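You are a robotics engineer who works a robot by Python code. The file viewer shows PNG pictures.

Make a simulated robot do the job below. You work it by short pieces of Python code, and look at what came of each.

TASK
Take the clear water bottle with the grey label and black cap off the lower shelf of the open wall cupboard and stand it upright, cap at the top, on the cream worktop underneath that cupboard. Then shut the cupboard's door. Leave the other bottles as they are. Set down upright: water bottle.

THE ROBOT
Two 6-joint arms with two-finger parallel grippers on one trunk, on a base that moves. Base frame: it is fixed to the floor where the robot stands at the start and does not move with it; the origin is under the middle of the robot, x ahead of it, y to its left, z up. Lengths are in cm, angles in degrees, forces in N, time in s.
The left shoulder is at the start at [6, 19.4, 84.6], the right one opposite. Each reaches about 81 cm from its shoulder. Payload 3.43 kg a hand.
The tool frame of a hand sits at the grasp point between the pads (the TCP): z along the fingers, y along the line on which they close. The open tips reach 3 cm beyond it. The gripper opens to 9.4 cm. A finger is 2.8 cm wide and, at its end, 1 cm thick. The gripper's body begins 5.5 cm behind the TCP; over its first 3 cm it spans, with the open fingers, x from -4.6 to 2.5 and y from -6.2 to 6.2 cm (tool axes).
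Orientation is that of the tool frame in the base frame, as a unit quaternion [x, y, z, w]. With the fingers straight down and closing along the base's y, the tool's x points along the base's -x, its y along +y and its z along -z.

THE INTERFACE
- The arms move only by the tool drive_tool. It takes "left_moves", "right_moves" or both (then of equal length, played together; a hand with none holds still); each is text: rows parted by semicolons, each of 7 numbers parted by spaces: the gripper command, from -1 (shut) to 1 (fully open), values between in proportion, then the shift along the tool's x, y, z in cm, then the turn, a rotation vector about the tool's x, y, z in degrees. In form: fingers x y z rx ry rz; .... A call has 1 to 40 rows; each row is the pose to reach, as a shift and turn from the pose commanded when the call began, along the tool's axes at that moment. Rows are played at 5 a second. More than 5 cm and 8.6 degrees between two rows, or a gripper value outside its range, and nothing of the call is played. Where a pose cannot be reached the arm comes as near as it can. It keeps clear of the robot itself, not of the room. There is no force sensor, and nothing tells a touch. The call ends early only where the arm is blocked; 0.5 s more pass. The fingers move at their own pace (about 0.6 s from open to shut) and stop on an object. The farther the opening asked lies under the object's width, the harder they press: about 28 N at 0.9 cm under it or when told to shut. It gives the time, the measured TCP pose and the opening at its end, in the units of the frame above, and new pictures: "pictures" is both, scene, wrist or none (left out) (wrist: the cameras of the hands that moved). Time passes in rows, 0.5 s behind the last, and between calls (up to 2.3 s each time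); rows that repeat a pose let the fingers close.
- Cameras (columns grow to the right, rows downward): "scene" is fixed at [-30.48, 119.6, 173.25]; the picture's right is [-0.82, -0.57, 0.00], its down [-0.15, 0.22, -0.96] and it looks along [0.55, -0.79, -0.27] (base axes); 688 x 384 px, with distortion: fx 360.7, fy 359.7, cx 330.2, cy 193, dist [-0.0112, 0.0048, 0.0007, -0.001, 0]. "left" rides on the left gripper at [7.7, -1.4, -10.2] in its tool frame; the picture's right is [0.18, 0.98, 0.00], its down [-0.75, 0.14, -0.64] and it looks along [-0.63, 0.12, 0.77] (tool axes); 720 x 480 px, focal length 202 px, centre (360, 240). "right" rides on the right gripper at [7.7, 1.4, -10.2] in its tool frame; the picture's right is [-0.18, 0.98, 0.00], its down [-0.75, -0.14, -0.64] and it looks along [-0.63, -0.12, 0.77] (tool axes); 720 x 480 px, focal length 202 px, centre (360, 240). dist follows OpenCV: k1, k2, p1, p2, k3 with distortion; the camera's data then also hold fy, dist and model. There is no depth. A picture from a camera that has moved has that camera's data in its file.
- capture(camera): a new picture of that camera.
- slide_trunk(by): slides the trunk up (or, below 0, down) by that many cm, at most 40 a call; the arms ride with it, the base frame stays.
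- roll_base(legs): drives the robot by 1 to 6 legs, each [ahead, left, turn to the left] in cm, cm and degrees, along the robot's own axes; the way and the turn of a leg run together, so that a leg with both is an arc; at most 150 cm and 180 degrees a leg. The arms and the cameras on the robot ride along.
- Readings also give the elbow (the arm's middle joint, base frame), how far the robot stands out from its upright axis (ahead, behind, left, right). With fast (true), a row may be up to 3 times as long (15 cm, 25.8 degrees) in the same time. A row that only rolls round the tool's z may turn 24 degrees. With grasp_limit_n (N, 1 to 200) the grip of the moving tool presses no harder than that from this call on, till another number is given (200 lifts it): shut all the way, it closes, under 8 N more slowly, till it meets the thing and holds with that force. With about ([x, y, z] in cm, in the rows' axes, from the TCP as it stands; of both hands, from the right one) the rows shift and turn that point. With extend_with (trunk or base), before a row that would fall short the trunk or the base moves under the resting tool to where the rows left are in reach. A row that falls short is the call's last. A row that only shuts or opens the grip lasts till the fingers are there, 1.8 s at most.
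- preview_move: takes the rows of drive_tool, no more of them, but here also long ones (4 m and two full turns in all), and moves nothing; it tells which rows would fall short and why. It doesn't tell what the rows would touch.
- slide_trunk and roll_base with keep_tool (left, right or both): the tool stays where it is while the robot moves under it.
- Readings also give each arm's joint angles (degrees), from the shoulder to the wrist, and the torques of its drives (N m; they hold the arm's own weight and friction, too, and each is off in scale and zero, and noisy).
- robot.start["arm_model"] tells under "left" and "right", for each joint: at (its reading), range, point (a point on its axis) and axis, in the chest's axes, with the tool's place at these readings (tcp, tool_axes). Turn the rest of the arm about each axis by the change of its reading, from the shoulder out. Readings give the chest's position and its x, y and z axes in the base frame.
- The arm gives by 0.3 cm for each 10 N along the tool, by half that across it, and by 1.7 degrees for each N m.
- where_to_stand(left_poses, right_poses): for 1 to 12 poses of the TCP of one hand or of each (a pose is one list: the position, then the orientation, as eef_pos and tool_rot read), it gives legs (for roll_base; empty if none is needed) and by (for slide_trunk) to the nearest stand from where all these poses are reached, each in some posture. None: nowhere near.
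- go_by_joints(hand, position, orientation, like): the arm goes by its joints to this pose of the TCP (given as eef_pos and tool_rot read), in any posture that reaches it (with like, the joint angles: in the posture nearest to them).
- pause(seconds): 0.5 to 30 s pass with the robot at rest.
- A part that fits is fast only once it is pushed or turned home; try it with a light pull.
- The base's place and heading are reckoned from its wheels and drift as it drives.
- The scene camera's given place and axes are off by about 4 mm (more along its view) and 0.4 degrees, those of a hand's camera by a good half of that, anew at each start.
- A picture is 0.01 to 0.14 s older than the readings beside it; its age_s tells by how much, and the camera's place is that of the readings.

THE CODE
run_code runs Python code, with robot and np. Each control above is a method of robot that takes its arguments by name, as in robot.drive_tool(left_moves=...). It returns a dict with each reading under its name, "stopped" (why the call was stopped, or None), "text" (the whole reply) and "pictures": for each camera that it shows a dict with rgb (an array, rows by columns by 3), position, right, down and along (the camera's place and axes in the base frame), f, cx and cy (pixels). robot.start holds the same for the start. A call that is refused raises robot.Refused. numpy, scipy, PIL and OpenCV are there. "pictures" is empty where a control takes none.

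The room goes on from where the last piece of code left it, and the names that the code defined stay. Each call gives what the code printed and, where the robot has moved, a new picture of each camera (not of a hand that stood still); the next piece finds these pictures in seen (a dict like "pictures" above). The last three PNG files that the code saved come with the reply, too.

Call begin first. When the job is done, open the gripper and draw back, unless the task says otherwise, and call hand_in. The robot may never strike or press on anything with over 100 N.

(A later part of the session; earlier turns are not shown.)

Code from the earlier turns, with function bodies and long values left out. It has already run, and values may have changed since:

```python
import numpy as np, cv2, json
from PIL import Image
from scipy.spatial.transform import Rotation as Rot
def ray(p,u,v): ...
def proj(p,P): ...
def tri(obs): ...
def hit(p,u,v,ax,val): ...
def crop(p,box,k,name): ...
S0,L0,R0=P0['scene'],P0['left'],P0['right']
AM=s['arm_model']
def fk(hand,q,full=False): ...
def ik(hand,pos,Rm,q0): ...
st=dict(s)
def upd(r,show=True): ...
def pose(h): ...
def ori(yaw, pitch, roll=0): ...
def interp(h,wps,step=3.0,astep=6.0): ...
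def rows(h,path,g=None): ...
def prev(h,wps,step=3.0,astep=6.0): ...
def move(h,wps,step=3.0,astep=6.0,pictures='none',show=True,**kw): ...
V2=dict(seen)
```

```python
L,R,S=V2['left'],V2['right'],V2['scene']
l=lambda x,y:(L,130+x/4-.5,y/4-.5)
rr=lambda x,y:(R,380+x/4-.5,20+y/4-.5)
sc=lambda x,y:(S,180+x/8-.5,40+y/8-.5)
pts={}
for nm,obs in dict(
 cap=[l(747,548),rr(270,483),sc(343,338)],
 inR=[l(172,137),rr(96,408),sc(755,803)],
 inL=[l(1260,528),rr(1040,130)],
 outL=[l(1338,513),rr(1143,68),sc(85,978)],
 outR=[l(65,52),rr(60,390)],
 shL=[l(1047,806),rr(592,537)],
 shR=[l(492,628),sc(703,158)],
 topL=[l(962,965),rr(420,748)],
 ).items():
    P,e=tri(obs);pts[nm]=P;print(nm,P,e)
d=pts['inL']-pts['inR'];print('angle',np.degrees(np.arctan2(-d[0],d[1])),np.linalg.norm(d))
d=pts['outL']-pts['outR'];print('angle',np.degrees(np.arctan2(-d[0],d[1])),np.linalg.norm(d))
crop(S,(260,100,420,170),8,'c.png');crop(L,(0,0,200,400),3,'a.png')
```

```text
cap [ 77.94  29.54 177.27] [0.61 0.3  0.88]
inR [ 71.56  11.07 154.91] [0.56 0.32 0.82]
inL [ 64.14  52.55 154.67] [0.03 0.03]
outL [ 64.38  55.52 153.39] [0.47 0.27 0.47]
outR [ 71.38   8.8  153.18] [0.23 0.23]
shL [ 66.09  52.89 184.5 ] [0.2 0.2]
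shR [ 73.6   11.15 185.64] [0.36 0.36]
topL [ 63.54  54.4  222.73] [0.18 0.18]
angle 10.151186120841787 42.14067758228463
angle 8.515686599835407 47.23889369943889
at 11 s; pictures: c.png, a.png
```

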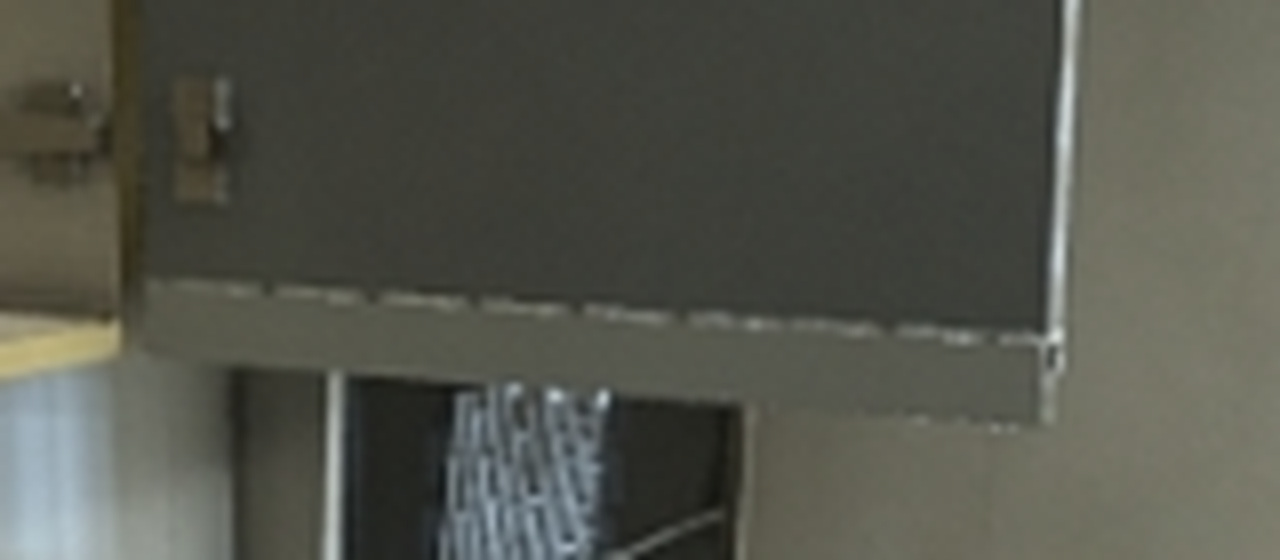

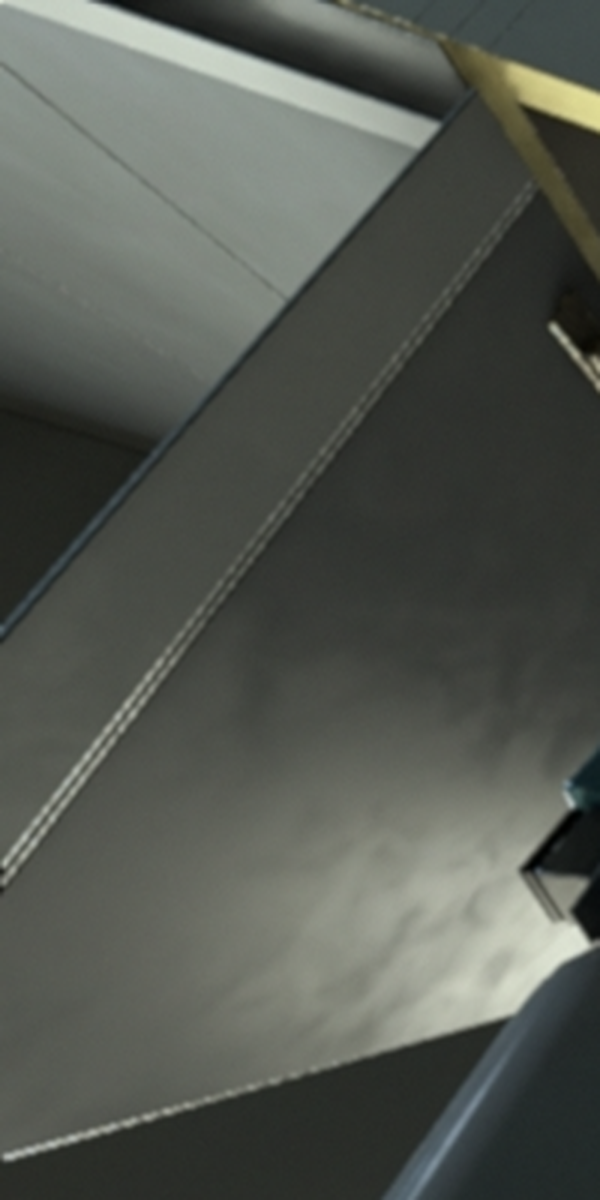

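```python
print(st['stands out'])
TH=np.radians(9.7)
N=np.array([np.cos(TH),np.sin(TH),0]);T=np.array([-np.sin(TH),np.cos(TH),0]);Z=np.array([0,0,1.])
def K(n,t,z): return n*N+t*T+z*Z
def toK(P): P=np.array(P,float);return np.array([P@N,P@T,P[2]])
for k,v in pts.items(): print(k,toK(v))
for j4 in(2,10,20,30,40,60,120,147):
    p,Rm,pp=fk('left',[0,0,0,j4,0,0,0],True);print(j4,np.linalg.norm(pp[5]-pp[1]),pp[3],pp[5])
print('door free',toK(hit(S,391,153,2,153.2)))
for u,v in((372,383),(380,368),(392,355),(470,351),(505,365),(520,383)): print('plate',hit(S,u,v,2,68))
print('opp counter',toK(hit(S,664,236,2,82)),toK(hit(S,688,256,2,82)))
print('edge',[toK(hit(L0,u,v,2,82)) for u,v in((100,128),(700,137))],[toK(hit(R0,u,v,2,82)) for u,v in((260,210),(700,52))])
print('floor line',toK(hit(R0,426,84,2,0)),toK(hit(L0,186,89,2,0)),toK(hit(L0,323,92,2,0)))
print('bag',[toK(hit(S,u,v,2,82)) for u,v in((237,280),(277,291),(296,276))],'bottle1',toK(tri([(S0,255,320),(R0,582,256)])[0]))
```

```text
[50.7, 30.4, 46.0, 35.6]
cap [ 81.81  15.99 177.27]
inR [ 72.41  -1.14 154.91]
inL [ 72.07  40.99 154.67]
outL [ 72.81  43.88 153.39]
outR [ 71.84  -3.35 153.18]
shL [ 74.06  41.   184.5 ]
shR [ 74.43  -1.41 185.64]
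topL [ 71.8   42.92 222.73]
2 60.110968861273555 [ 9.5  30.36 29.93] [ 6.98 40.05 56.46]
10 60.380945343508735 [ 9.5  30.36 29.93] [10.93 40.07 56.53]
20 60.30626885080796 [ 9.5  30.36 29.93] [15.83 39.84 55.89]
30 59.77435216658252 [ 9.5  30.36 29.93] [20.53 39.32 54.47]
40 58.78929025404884 [ 9.5  30.36 29.93] [24.9  38.53 52.29]
60 55.4935266787519 [ 9.5  30.36 29.93] [32.12 36.23 46.  ]
120 36.20913928017554 [ 9.5  30.36 29.93] [35.62 26.58 19.56]
147 24.02292444760215 [ 9.5  30.36 29.93] [27.77 22.92  9.55]
door free [ 22.78   3.61 153.2 ]
plate [19.49 19.66 68.  ]
plate [20.53 11.1  68.  ]
plate [19.8   1.69 68.  ]
plate [ -6.31 -19.13  68.  ]
plate [-20.02 -18.68  68.  ]
plate [-26.39 -11.79  68.  ]
opp counter [-117.3  -169.72   82.  ] [-118.17 -136.88   82.  ]
edge [array([45.51,  1.84, 82.  ]), array([45.55, 77.61, 82.  ])] [array([ 44.39, -27.32,  82.  ]), array([44.51, 27.05, 82.  ])]
floor line [47.78 18.97  0.  ] [ 46.8  -41.87   0.  ] [47.08 17.91  0.  ]
bag [array([101.23,  -4.75,  82.  ]), array([77.26, -4.42, 82.  ]), array([ 76.41, -20.83,  82.  ])] bottle1 [70.63 21.73 84.77]
at 11 s; pictures: none, as the robot has not moved
```

```python
w=[((50,-5,122),ori(15,0)),((42,-15,104),ori(0,-80)),((30,-42,104),ori(30,-100))]
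prev('right',w,4,8)
r=move('right',w,4,8)
print(st['stands out'])
```

```text
24 every row is in reach
stopped: None | t 16.3 base [-0.07, 0.07, 0.4] chest [-0.04, -0.04, 84.65]
  left [41.84, 39.79, 142.62] [0.002, 0.461, -0.002, 0.887] open 9.41 q [9.8, -10.0, 0.0, 66.3, 93.4, 19.7, -104.4] elb [3.79, 30.27, 114.66] tq [-1.93, -5.04, -0.64, -6.27, 0.32, 0.41, 0.0]
  right [30.12, -42.26, 104.29] [-0.258, 0.962, -0.022, -0.086] open 9.38 q [12.5, -1.8, 0.0, 72.5, -28.4, 110.7, -50.9] elb [8.37, -30.73, 114.38] tq [-2.33, -6.54, -0.74, -3.82, -0.3, 0.04, 0.04]
[45.1, 30.4, 46.0, 48.3]
at 16 s; pictures: scene, right
```

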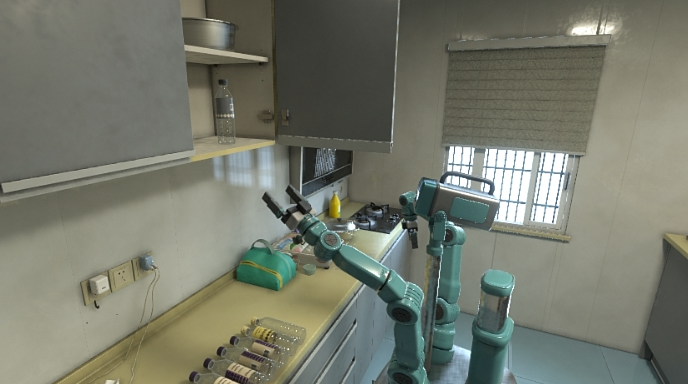

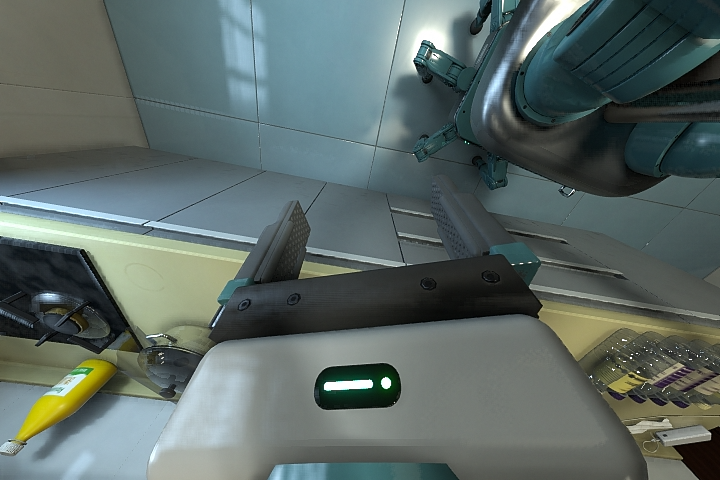

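```python
V3=dict(seen);R3=V3['right']
crop(R3,(390,0,720,220),4,'a.png')
for z in(5,10,15,20):
    print(z,[hit(R3,u,v,2,z)[:2] for u,v in((418,50),(415,157),(497,187),(475,28))])
print(tri([(R3,417,160),(R0,308,68),(L0,168,13)]),tri([(R3,494,189),(R0,418,38),(L0,293,42)]))
```

```text
5 [array([ -7.28, -33.47]), array([ 29.61, -15.82]), array([28.25, 32.29]), array([-20.3 , -15.64])]
10 [array([ -5.85, -33.94]), array([ 29.37, -17.09]), array([28.07, 28.85]), array([-18.28, -16.91])]
15 [array([ -4.42, -34.41]), array([ 29.14, -18.36]), array([27.89, 25.41]), array([-16.26, -18.19])]
20 [array([ -2.99, -34.88]), array([ 28.9 , -19.63]), array([27.72, 21.97]), array([-14.25, -19.47])]
(array([ 30.26, -18.1 ,  20.32]), array([0.61, 0.52, 0.6 ])) (array([29.76, 18.72, 23.31]), array([0.99, 0.42, 0.66]))
at 16 s; pictures: a.png
```

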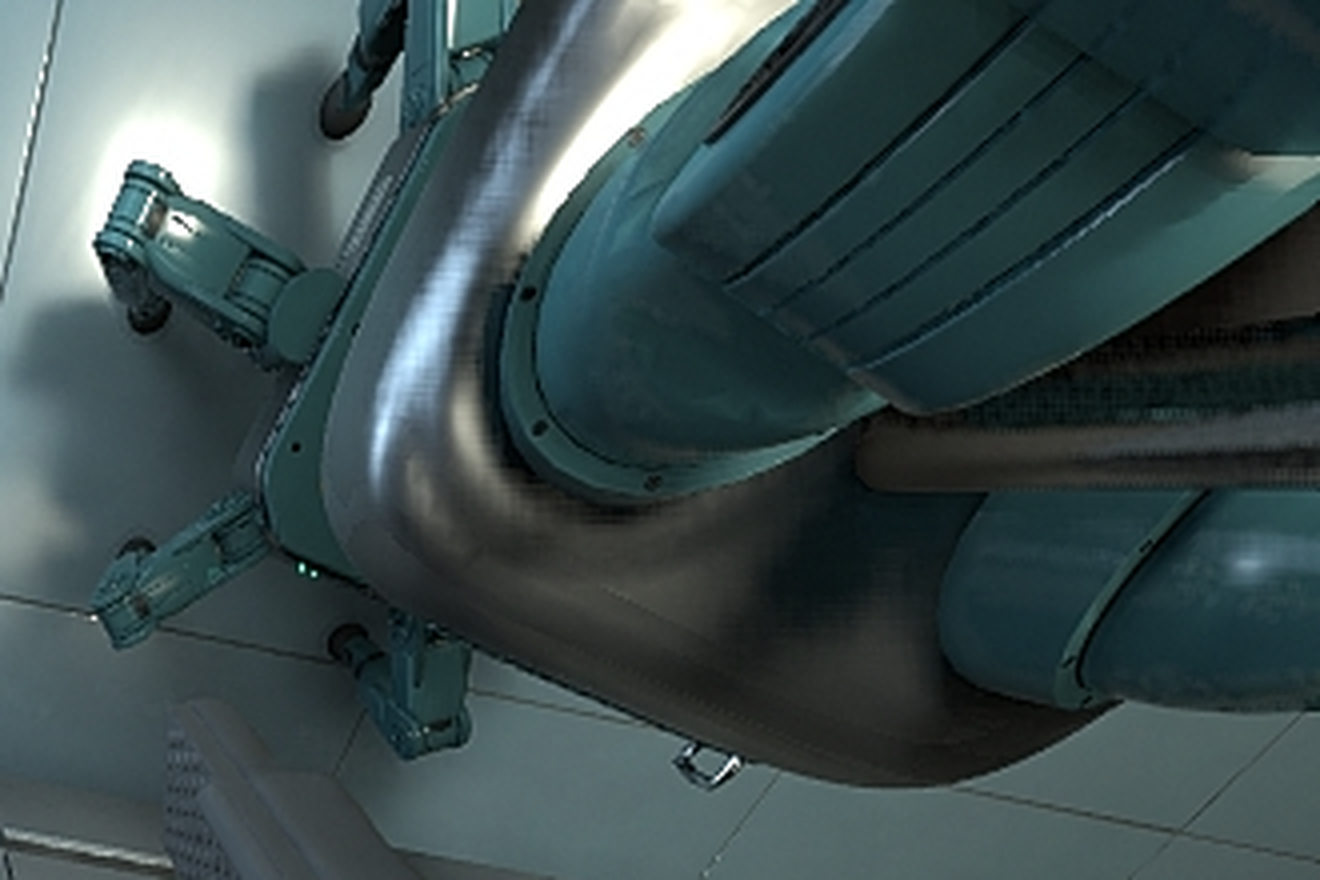

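```python
A=9.7
def kori(yaw,pitch,roll=0): return ori(yaw+A,pitch,roll)
def chest(n,t,hd,z): return K(n,t,z),Rot.from_euler('z',hd+A,degrees=True)
def ikw(h,ch,P,Q,q0):
    c,Rc=ch;q,e=ik(h,Rc.inv().apply(P-c),(Rc.inv()*Q).as_matrix(),q0)
    pp=fk(h,q,True)[2];return q,e,np.array([toK(Rc.apply(x)+c) for x in pp])
def sols(h,ch,P,Q,n=25):
    rng=np.random.default_rng(0);rg=np.array(AM[h]['range']);out=[]
    for i in range(n):
        q,e,pp=ikw(h,ch,P,Q,rng.uniform(rg[:,0],rg[:,1]))
        if e<.05 and not any(np.abs(q-o).max()<2 for o in out): out.append(q);print('  ',q.round(0),'elbow',pp[3].round(0),'wrist',pp[5].round(0))
    return out
ch=chest(12,22,-60,116)
for yaw in(-15,0):
  for roll in(180,0):
    for back in(0,10,20):
        Q=kori(yaw,0,roll);P=K(81.9,16,164.8)-back*Q.apply([0,0,1])
        print(yaw,roll,back);sols('left',ch,P,Q,15)
# door bottom edge: plane from left camera line, cut by scene ray
o,d1=ray(L,158,30);_,d2=ray(L,0,211);nn=np.cross(d1,d2)
for u,v in((391,153),(279,144.3),(335,149)):
    os_,ds=ray(S,u,v);print(toK(os_+ds*((o-os_)@nn)/(ds@nn)))
```

```text
-15 180 0
   [ 15.  -2.   0.  48. 133. -38.  19.] elbow [ 43.  30. 146.] wrist [ 62.  21. 165.]
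   [  15.   -2.    0.   48.  -47.   38. -161.] elbow [ 43.  30. 146.] wrist [ 62.  21. 165.]
-15 180 10
   [  -5.  -19.    0.   71.  -74.   49. -144.] elbow [ 38.  38. 145.] wrist [ 52.  24. 165.]
   [ -5. -19.   0.  71. 106. -49.  36.] elbow [ 38.  38. 145.] wrist [ 52.  24. 165.]
-15 180 20
   [125. -49.   0.  82.  91.  74. 132.] elbow [ 31.  11. 144.] wrist [ 43.  26. 165.]
   [ -55.  -27.    0.   82. -106.   88. -141.] elbow [ 45.  42. 141.] wrist [ 43.  26. 165.]
   [125. -49.   0.  82. -89. -74. -48.] elbow [ 31.  11. 144.] wrist [ 43.  26. 165.]
   [-55. -27.   0.  82.  74. -88.  39.] elbow [ 45.  42. 141.] wrist [ 43.  26. 165.]
-15 0 0
   [ 15.  -2.   0.  48. -47.  38.  19.] elbow [ 43.  30. 146.] wrist [ 62.  21. 165.]
   [  15.   -2.    0.   48.  133.  -38. -161.] elbow [ 43.  30. 146.] wrist [ 62.  21. 165.]
-15 0 10
   [ -5. -19.   0.  71. -74.  49.  36.] elbow [ 38.  38. 145.] wrist [ 52.  24. 165.]
   [  -5.  -19.    0.   71.  106.  -49. -144.] elbow [ 38.  38. 145.] wrist [ 52.  24. 165.]
-15 0 20
   [ -55.  -27.    0.   82. -106.   88.   39.] elbow [ 45.  42. 141.] wrist [ 43.  26. 165.]
   [125. -49.   0.  82. -89. -74. 132.] elbow [ 31.  11. 144.] wrist [ 43.  26. 165.]
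   [ -55.  -27.    0.   82.   74.  -88. -141.] elbow [ 45.  42. 141.] wrist [ 43.  26. 165.]
   [125. -49.   0.  82.  91.  74. -48.] elbow [ 31.  11. 144.] wrist [ 43.  26. 165.]
0 180 0
   [  6.   3.   0.  46. 102. -51.  40.] elbow [ 44.  28. 146.] wrist [ 61.  16. 165.]
   [   6.    3.    0.   46.  -78.   51. -140.] elbow [ 44.  28. 146.] wrist [ 61.  16. 165.]
0 180 10
   [-17. -10.   0.  68.  82. -69.  51.] elbow [ 41.  34. 146.] wrist [ 51.  16. 165.]
   [ -17.  -10.    0.   68.  -98.   69. -129.] elbow [ 41.  34. 146.] wrist [ 51.  16. 165.]
0 180 20
   [ -45.  -14.    0.   79. -111.   94. -128.] elbow [ 42.  36. 145.] wrist [ 41.  16. 165.]
   [-45. -14.   0.  79.  69. -94.  52.] elbow [ 42.  36. 145.] wrist [ 41.  16. 165.]
0 0 0
   [  6.   3.   0.  46. -78.  51.  40.] elbow [ 44.  28. 146.] wrist [ 61.  16. 165.]
   [   6.    3.    0.   46.  102.  -51. -140.] elbow [ 44.  28. 146.] wrist [ 61.  16. 165.]
0 0 10
   [-17. -10.   0.  68. -98.  69.  51.] elbow [ 41.  34. 146.] wrist [ 51.  16. 165.]
   [ -17.  -10.    0.   68.   82.  -69. -129.] elbow [ 41.  34. 146.] wrist [ 51.  16. 165.]
0 0 20
   [ -45.  -14.    0.   79. -111.   94.   52.] elbow [ 42.  36. 145.] wrist [ 41.  16. 165.]
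   [ -45.  -14.    0.   79.   69.  -94. -128.] elbow [ 42.  36. 145.] wrist [ 41.  16. 165.]
[ 23.65   0.44 152.67]
[ 70.13  -0.03 152.91]
[ 45.19   0.38 152.67]
at 16 s; pictures: none, as the robot has not moved
```

```python
q=[-45,-25,0,82,78,-80,40]
ch=chest(12,24,-60,116)
Q=kori(-15,0,180);P=K(81.9,16,164.8)-18*Q.apply([0,0,1])
q,e,pp=ikw('left',ch,P,Q,q);print(q,e)
p,Rm=fk('left',q)
tgt=p+np.array(st['chest position']);print(tgt)
r=upd(robot.go_by_joints(hand='left',position=list(tgt),orientation=list(Rot.from_matrix(Rm).as_quat()),like=list(q)))
print(st['stands out'])
```

```text
[-40.76 -24.2    0.    79.94  81.57 -77.26  42.94] 1.8855861423554507e-13
[ 29.11  43.77 133.45]
stopped: None | t 19.5 base [-0.07, 0.07, 0.4] chest [-0.04, -0.03, 84.65]
  left [29.13, 43.84, 133.37] [0.652, 0.273, 0.653, -0.272] open 9.41 q [-40.9, -24.3, 0.0, 80.3, 81.1, -77.5, 43.4] elb [-1.71, 36.02, 111.06] tq [-0.67, 4.95, -0.68, -4.45, -0.76, 1.06, -0.04]
  right [30.14, -42.23, 104.29] [-0.258, 0.962, -0.025, -0.088] open 9.38 q [12.5, -1.8, 0.0, 72.6, -28.4, 110.6, -50.8] elb [8.37, -30.73, 114.38] tq [-1.89, -6.7, -0.78, -4.07, -0.23, 0.13, 0.01]
[38.3, 30.4, 50.0, 48.3]
at 19 s; pictures: scene, left
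```

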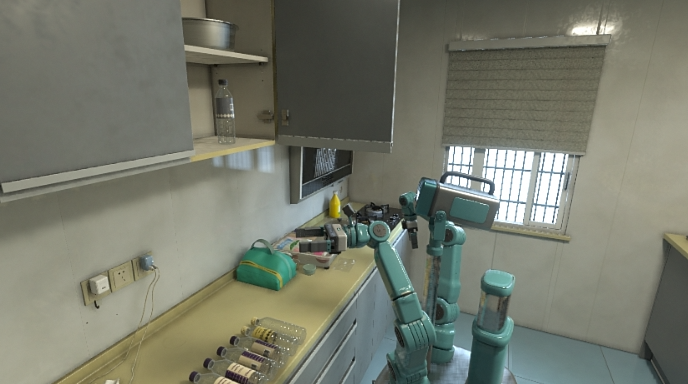

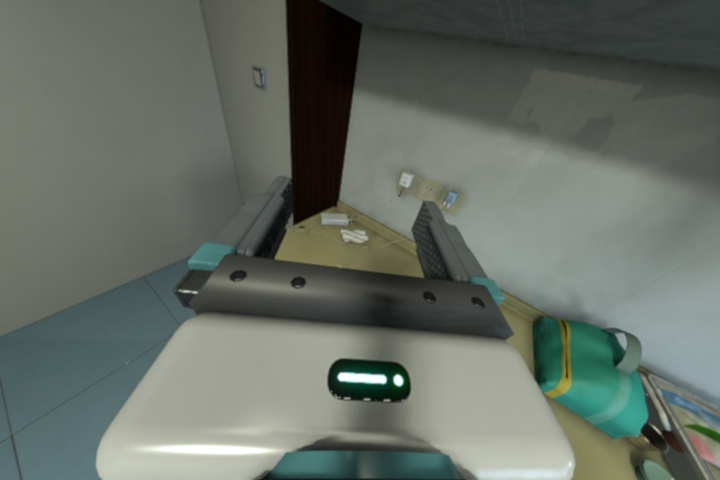

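```python
def base_to(n,t,hd=None,turn_first=False,**kw):
    x,y,h=st['robot x, y, heading'];P=K(n,t,0)
    dh=0 if hd is None else (hd+A-h+180)%360-180
    hh=np.radians(h+(dh if turn_first else 0))
    d=P[:2]-np.array([x,y]);a=d@[np.cos(hh),np.sin(hh)];b=d@[-np.sin(hh),np.cos(hh)]
    legs=[]
    if np.hypot(a,b)>.3: legs.append([float(a),float(b),0.])
    if abs(dh)>.3: legs.insert(0 if turn_first else len(legs),[0.,0.,float(dh)])
    print(legs);r=upd(robot.roll_base(legs=legs,**kw));print(toK(st['chest position']),st['robot x, y, heading'][2]-A);return r
r=base_to(0,24,-60)
```

```text
[[-3.8089821005521465, 23.61405021139314, 0.0], [0.0, 0.0, -50.69999999999999]]
stopped: None | t 29.2 base [-3.95, 23.64, -50.2] chest [-3.7, 23.55, 84.65]
  left [48.53, 29.27, 133.44] [0.706, -0.034, 0.707, 0.034] open 9.41 q [-40.9, -24.4, 0.0, 80.0, 81.6, -77.1, 42.8] elb [22.78, 47.9, 111.32] tq [-0.63, 4.47, -0.7, -4.3, -0.78, 1.05, -0.01]
  right [-16.94, -26.52, 104.29] [0.174, 0.98, 0.017, -0.09] open 9.38 q [12.4, -1.9, 0.0, 72.6, -28.4, 110.7, -50.7] elb [-22.12, -2.88, 114.07] tq [-1.74, -6.63, -0.74, -4.14, -0.22, 0.16, 0.01]
[ 0.32 23.84 84.65] -59.900000000000006
at 29 s; pictures: scene, right, left
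```

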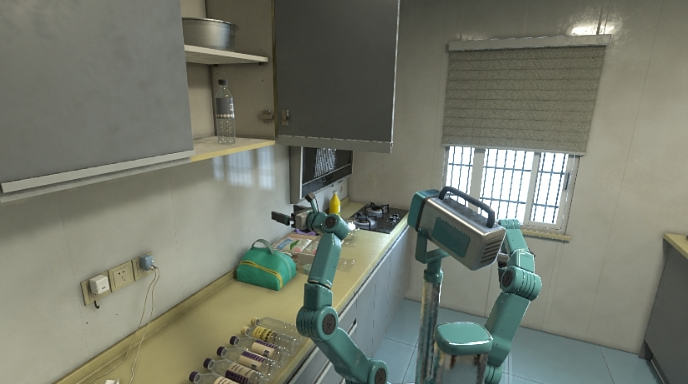

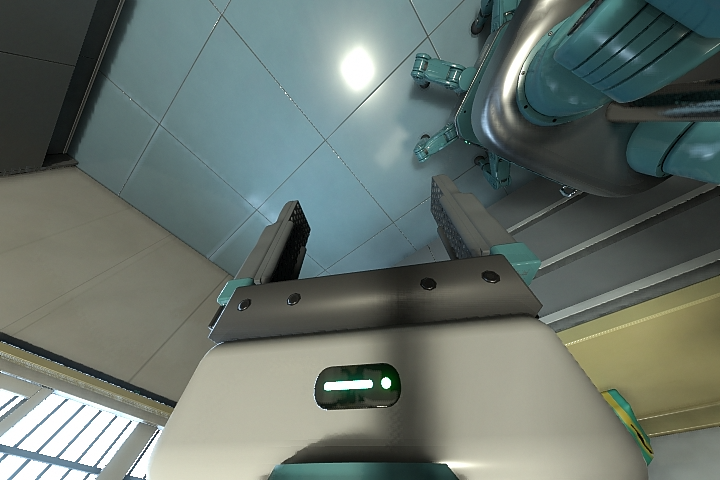

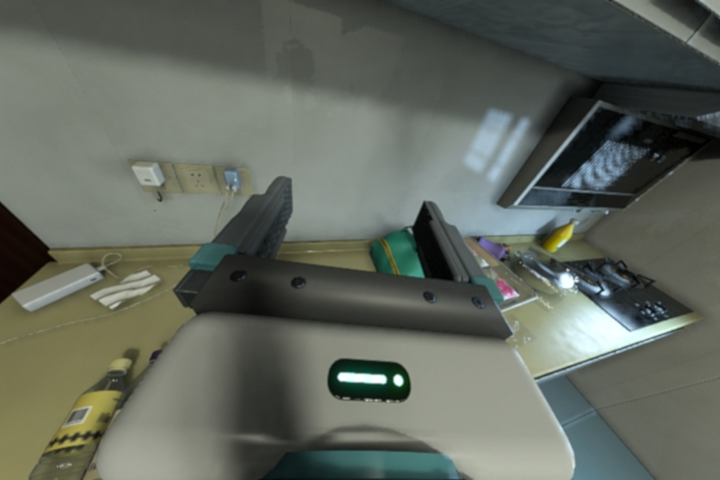

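```python
V4=dict(seen)
r=upd(robot.slide_trunk(by=31.2));print(st['trunk travel left (down, up)'],toK(st['left_eef_pos']))
```

```text
stopped: None | t 33.5 base [-3.95, 23.64, -50.2] chest [-3.64, 23.53, 115.61]
  left [48.51, 29.26, 164.62] [0.705, -0.035, 0.708, 0.035] open 9.41 q [-41.3, -24.1, 0.0, 79.3, 81.6, -77.3, 42.3] elb [22.97, 47.58, 141.99] tq [-0.88, 4.61, -0.68, -4.62, -0.85, 1.05, -0.03]
  right [-16.76, -26.63, 135.32] [0.174, 0.98, 0.017, -0.09] open 9.38 q [12.3, -1.7, 0.0, 72.0, -28.5, 111.1, -50.8] elb [-22.05, -2.83, 145.52] tq [-2.12, -6.35, -0.7, -4.38, -0.27, 0.26, -0.01]
[-58.7, 0.3] [ 52.75  20.67 164.62]
at 34 s; pictures: scene, right, left
```

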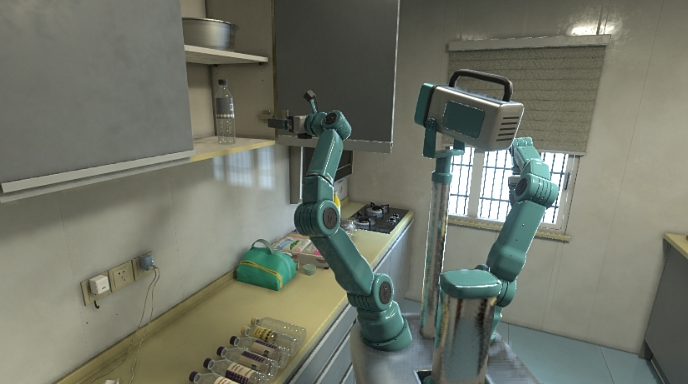

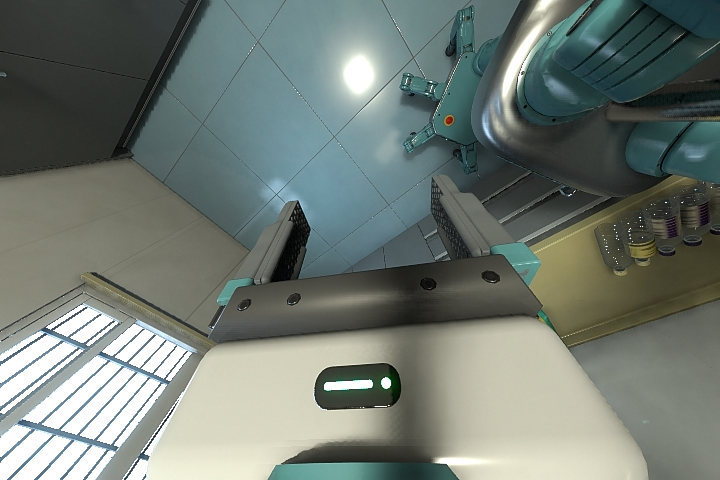

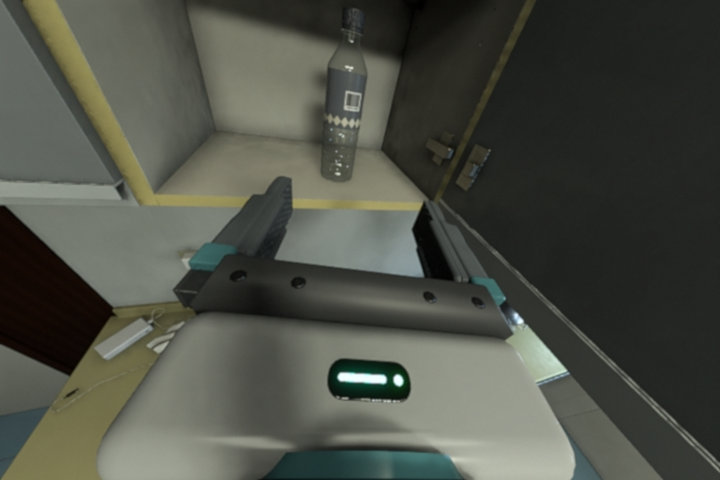

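```python
V5=dict(seen);L5=V5['left'];R5=V5['right']
for k in('cap','inL','inR','outL'): print(k,proj(L5,pts[k]))
crop(L5,(280,0,420,220),5,'a.png')
im=R5['rgb'].copy();im=cv2.resize(im[0:300,380:680],None,fx=4,fy=4,interpolation=cv2.INTER_CUBIC)
for n_,z_,c in((47,0,(255,0,0)),(45.5,82,(255,0,0)),(35,20,(0,255,0)),(45,20,(255,255,0))):
    for t_ in range(-40,70,4):
        u,v=proj(R5,K(n_,t_,z_));cv2.circle(im,(int((u+.5-380)*4),int((v+.5)*4)),3,c,-1)
Image.fromarray(im).save('b.png')
print(st['stands out'])
```

```text
cap [355.08  18.74]
inL [159.38 200.76]
inR [431.   205.29]
outL [138.65 205.74]
[38.4, 31.3, 50.0, 48.3]
at 34 s; pictures: a.png, b.png
```

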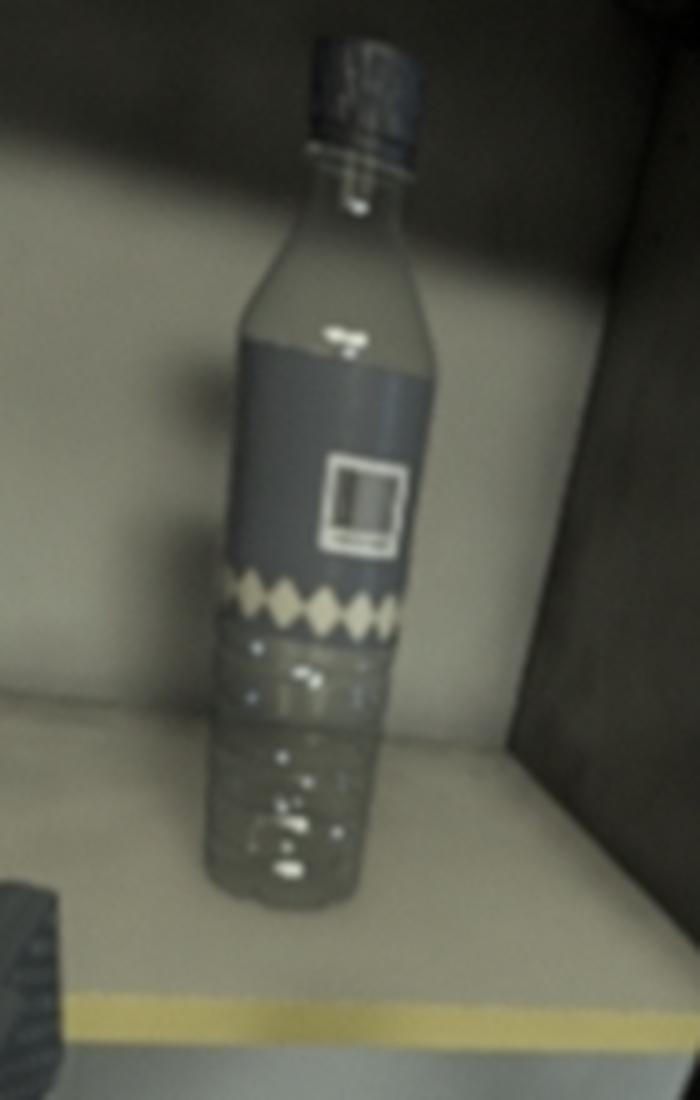

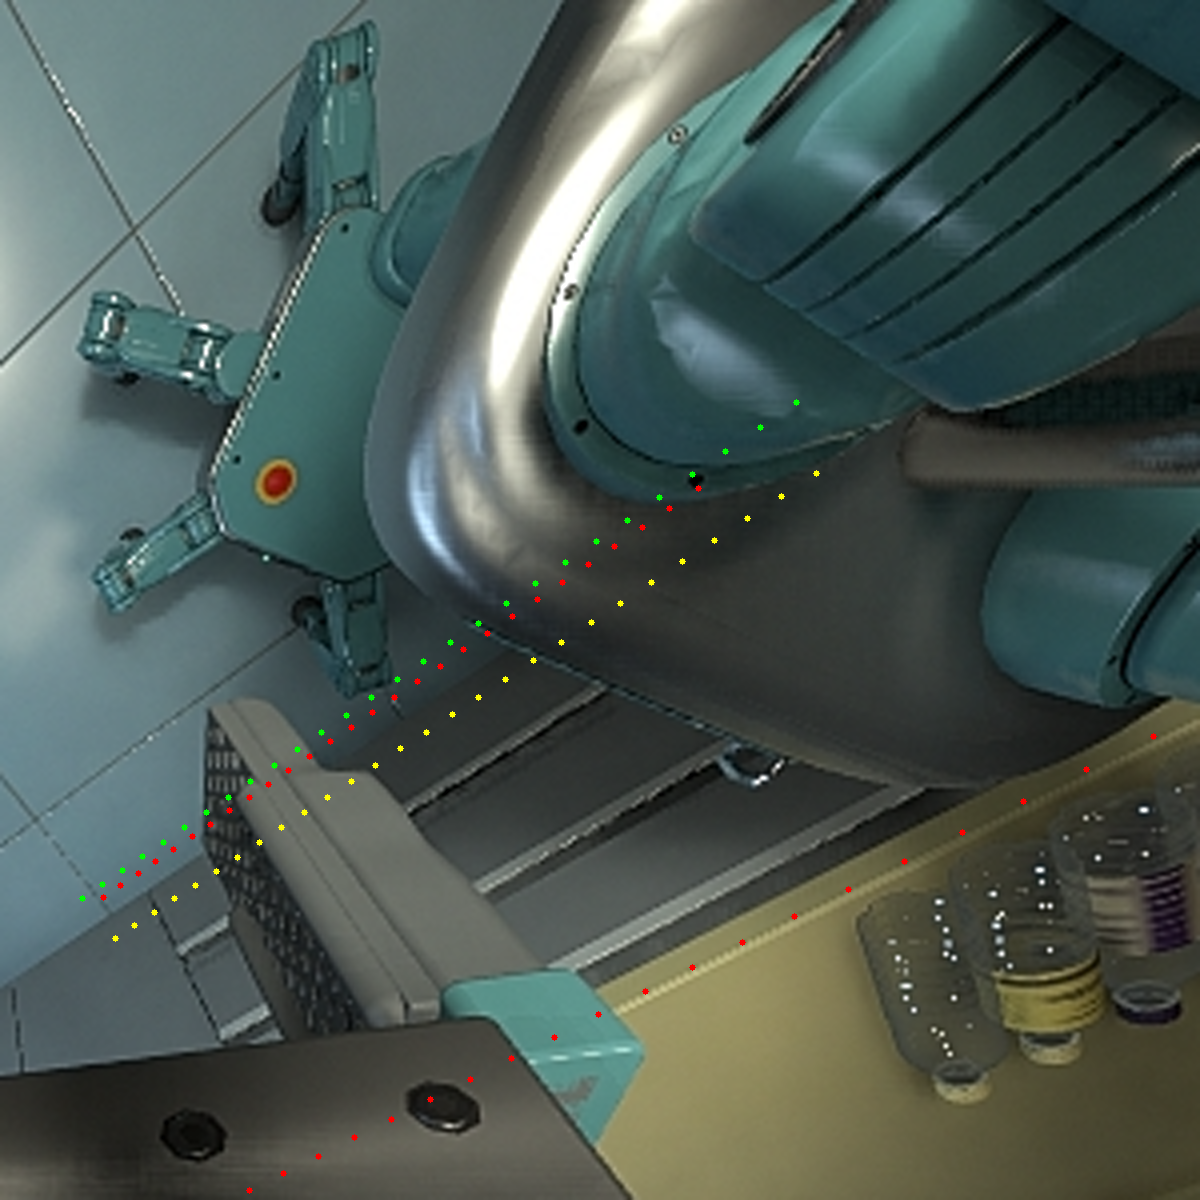

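```python
r=base_to(9.6,23.5);print(toK(st['left_eef_pos']),st['stands out'])
```

```text
[[5.1741005040592025, 7.99348258308648, 0.0]]
stopped: None | t 35.8 base [6.01, 24.9, -50.1] chest [6.18, 24.8, 115.51]
  left [58.39, 30.52, 164.65] [0.706, -0.033, 0.706, 0.034] open 9.41 q [-41.2, -24.1, 0.0, 79.2, 81.6, -77.3, 42.3] elb [32.34, 48.63, 141.63] tq [-0.57, 4.38, -0.68, -3.94, -0.68, 1.16, 0.04]
  right [-7.12, -25.27, 135.6] [0.173, 0.981, 0.016, -0.09] open 9.38 q [12.2, -1.8, 0.0, 71.9, -28.5, 111.2, -50.8] elb [-12.43, -1.5, 145.25] tq [-1.88, -6.51, -0.77, -4.39, -0.38, 0.23, 0.05]
[ 10.27  23.4  115.51] -59.8
[ 62.7   20.25 164.65] [38.4, 30.3, 50.4, 48.0]
at 36 s; pictures: scene, right, left
```

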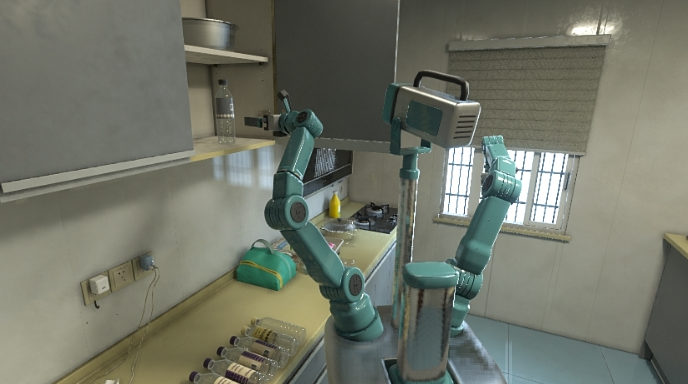

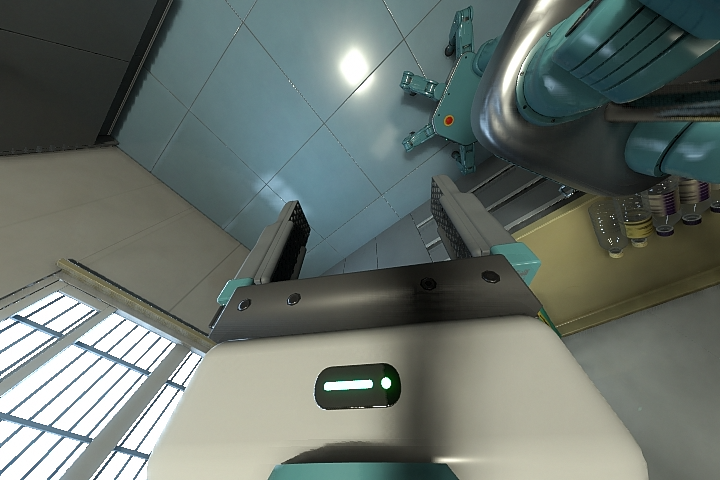

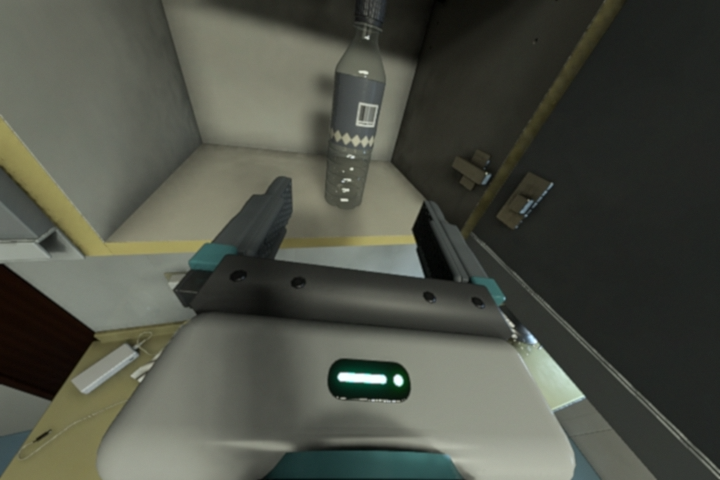

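```python
V6=dict(seen);L6=V6['left'];S6=V6['scene']
crop(L6,(300,0,410,220),5,'a.png')
print('shelf corner',toK(hit(L6,105,241,2,154.8)),toK(hit(L6,400,235,2,154.8)), toK(hit(L5,153,193,2,154.8)))
print('tcp in scene',proj(S6,st['left_eef_pos']))
crop(S6,(205,70,325,160),10,'b.png')
```

```text
shelf corner [ 73.81  41.79 154.8 ] [ 73.58   9.21 154.8 ] [ 73.78  42.23 154.8 ]
tcp in scene [263.58 118.51]
at 36 s; pictures: a.png, b.png
```

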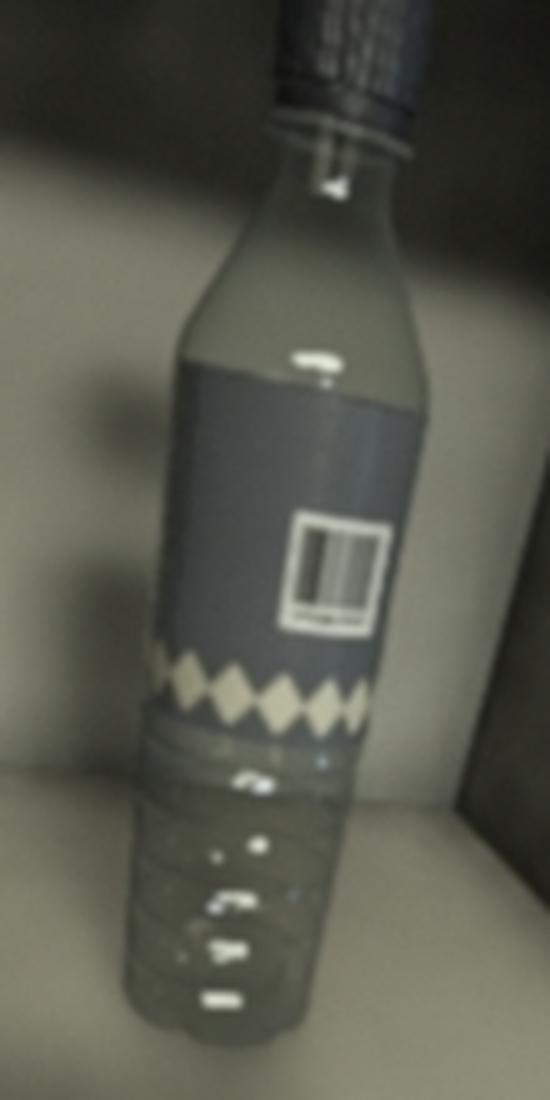

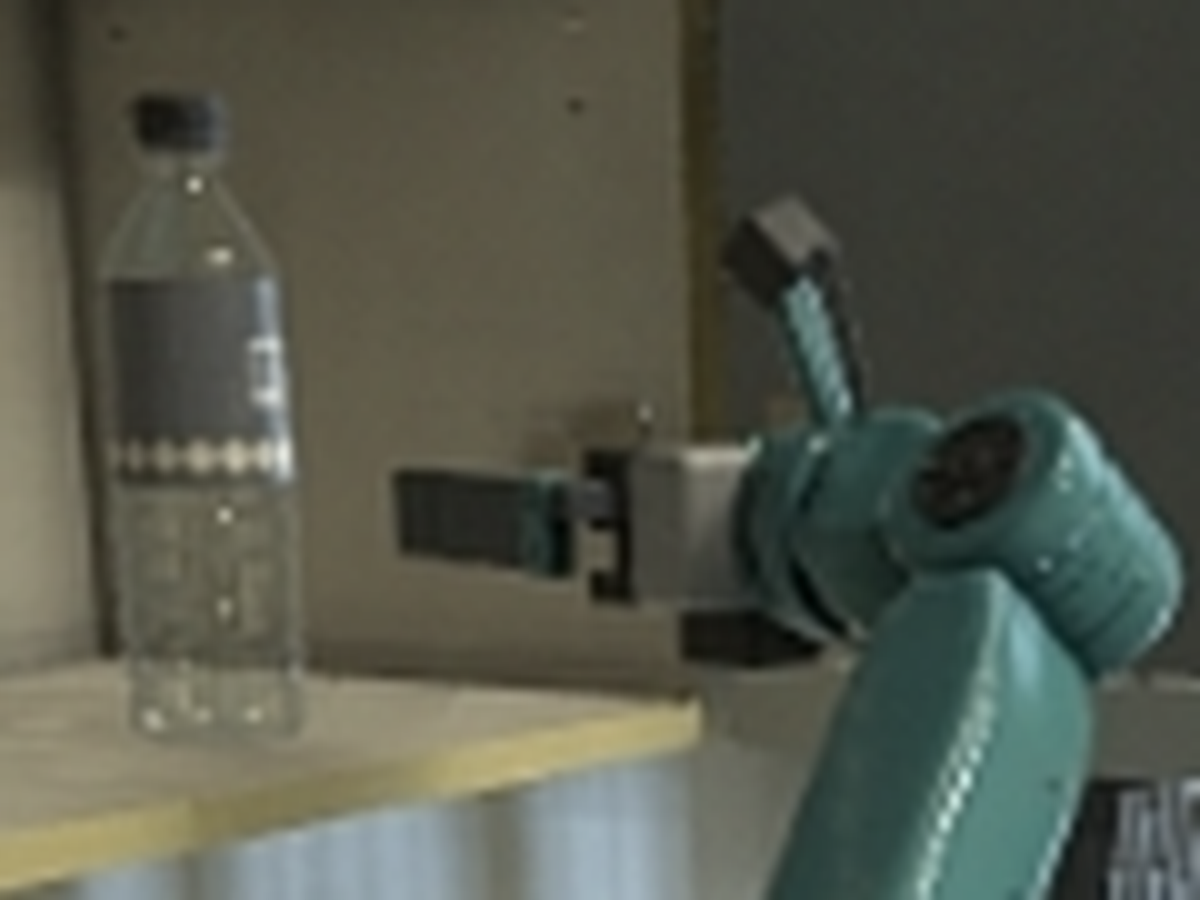

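```python
def bearing(p,u,v):
    o,d=ray(p,u,v);d=toK(d);return np.arctan2(d[1],d[0])
def cyl(p,lefts,rights):
    a=np.array([bearing(p,*x) for x in lefts]);b=np.array([bearing(p,*x) for x in rights])
    print(np.degrees(a),np.degrees(b));return toK(p['position'])[:2],(a.mean()+b.mean())/2,abs(a.mean()-b.mean())/2
c6=lambda x,y:(300+x/5-.5,y/5-.5);c5=lambda x,y:(280+x/5-.5,y/5-.5);cs=lambda x,y:(205+x/10-.5,70+y/10-.5)
o6,b6,a6=cyl(L6,[c6(177,365),c6(155,620),c6(125,975)],[c6(428,415),c6(382,660),c6(312,985)])
o5,b5,a5=cyl(L5,[c5(240,340),c5(224,560),c5(206,860)],[c5(436,378),c5(408,580),c5(362,870)])
oS,bS,aS=cyl(S6,[cs(107,290),cs(116,470),cs(130,700)],[cs(282,290),cs(295,470),cs(303,700)])
print(o6,np.degrees([b6,a6]),o5,np.degrees([b5,a5]),oS,np.degrees([bS,aS]))
u=lambda b:np.array([np.cos(b),np.sin(b)])
for o_,b_,a_ in((o6,b6,a6),(o5,b5,a5)):
    k=np.linalg.solve(np.c_[u(b_),-u(bS)],oS-o_);print('axis',o_+k[0]*u(b_),'dia',2*k[0]*np.sin(a_),2*k[1]*np.sin(aS))
print('front bottom',toK(hit(L6,*c6(225,1047),2,154.8)),toK(hit(L5,*c5(290,910),2,154.8)))
print('barcode',[toK(tri([(L6,*c6(*a)),(L5,*c5(*b))])[0]) for a,b in(((297,512),(330,455)),((372,638),(396,557)))])
```

```text
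[-9.9  -9.88 -9.89] [-21.07 -21.38 -21.39]
[-8.18 -8.1  -8.15] [-16.71 -16.93 -17.03]
[-47.9  -47.81 -47.74] [-50.39 -50.39 -50.27]
[53.36 24.36] [-15.59   5.69] [43.39 24.7 ] [-12.52   4.37] [ -9.89 123.03] [-49.08   1.27]
axis [82.73 16.17] dia 6.051048126082476 6.254946384205598
axis [82.94 15.92] dia 6.176480427830098 6.269084463596814
front bottom [ 80.4   16.25 154.8 ] [ 80.68  15.95 154.8 ]
barcode [array([ 80.41,  16.54, 169.43]), array([ 80.71,  13.96, 167.08])]
at 36 s; pictures: none, as the robot has not moved
```

```python
Qg=kori(-15,0,180);zg=Qg.apply([0,0,1])
Pg=K(82.8,16.15,164.2)-0.6*zg
prev('left',[(Pg-8*zg,Qg),(Pg,Qg),(Pg+1.2*Z,Qg)],2)
r=move('left',[(Pg-8*zg,Qg)],2);print(toK(st['left_eef_pos']),toK(Pg-8*zg))
```

```text
12 every row is in reach
stopped: None | t 38.3 base [5.99, 24.9, -50.1] chest [5.7, 24.76, 115.65]
  left [70.28, 30.68, 164.36] [0.705, -0.034, 0.708, 0.035] open 9.41 q [5.5, -12.3, 0.0, 63.1, 116.9, -41.3, 30.9] elb [30.49, 41.86, 145.59] tq [-1.76, -3.81, -0.71, -5.54, -0.43, 1.12, -0.05]
  right [-7.25, -25.33, 135.44] [0.174, 0.981, 0.016, -0.089] open 9.38 q [12.2, -1.7, 0.0, 71.9, -28.5, 111.2, -50.8] elb [-12.42, -1.57, 145.13] tq [-1.78, -6.78, -0.75, -4.02, -0.17, 0.09, 0.0]
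[ 74.44  18.4  164.36] [ 74.49  18.38 164.2 ]
at 38 s; pictures: scene, right, left
```

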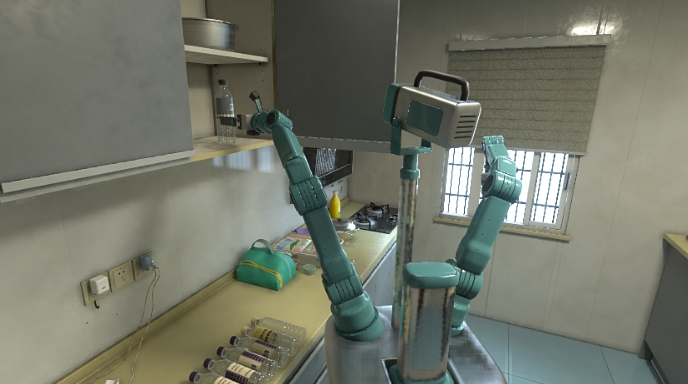

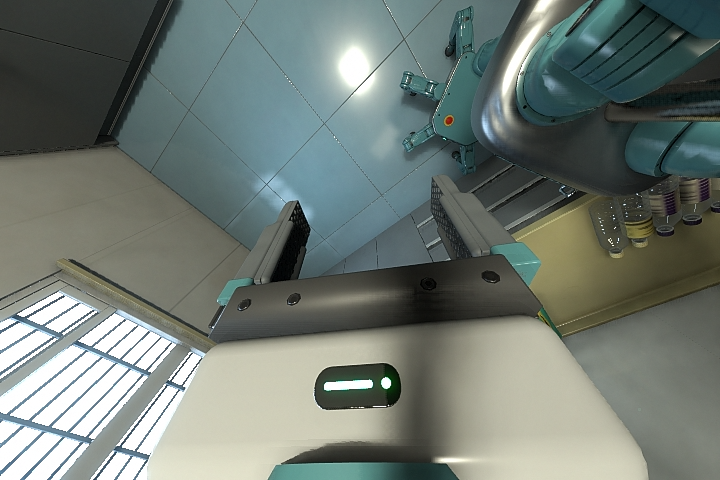

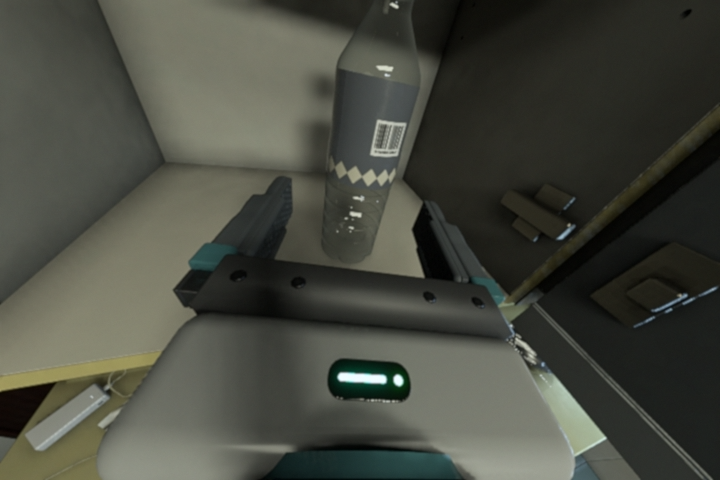

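```python
V7=dict(seen);L7=V7['left']
o7,b7,a7=cyl(L7,[(336,70),(329,150),(321,240)],[(420,87),(401,160),(374,243)])
dist=3.08/np.sin(a7);ax=o7+dist*u(b7);print(ax,dist)
print('front bottom',toK(hit(L7,350,263,2,154.8)),toK(hit(L7,350,263,2,155.4)))
print('shelf edge',tri([(L7,*(162,163)),(L6,201,143),(L5,216,130)]))
p,Rr=pose('left');print('bottle in tool',Rr.inv().apply(K(*ax,p[2])-p))
for y in(-4.7,4.7): print(proj(L7,p+Rr.apply([1.4,y,3])),proj(L7,p+Rr.apply([-1.4,y,3])))
crop(V7['scene'],(205,70,325,160),10,'b.png');crop(L7,(260,40,460,280),4,'a.png')
```

```text
[-10.03 -10.01  -9.92] [-28.74 -29.53 -29.16]
[82.53 16.23] 18.50973311994753
front bottom [ 80.37  16.17 154.8 ] [ 79.84  16.39 155.4 ]
shelf edge (array([ 94.32,  57.76, 155.46]), array([0.14, 0.16, 0.03]))
bottle in tool [-0.04 -0.04  8.37]
[295.05 176.73] [295.76 211.91]
[427.89 200.09] [414.16 230.4 ]
at 38 s; pictures: b.png, a.png
```

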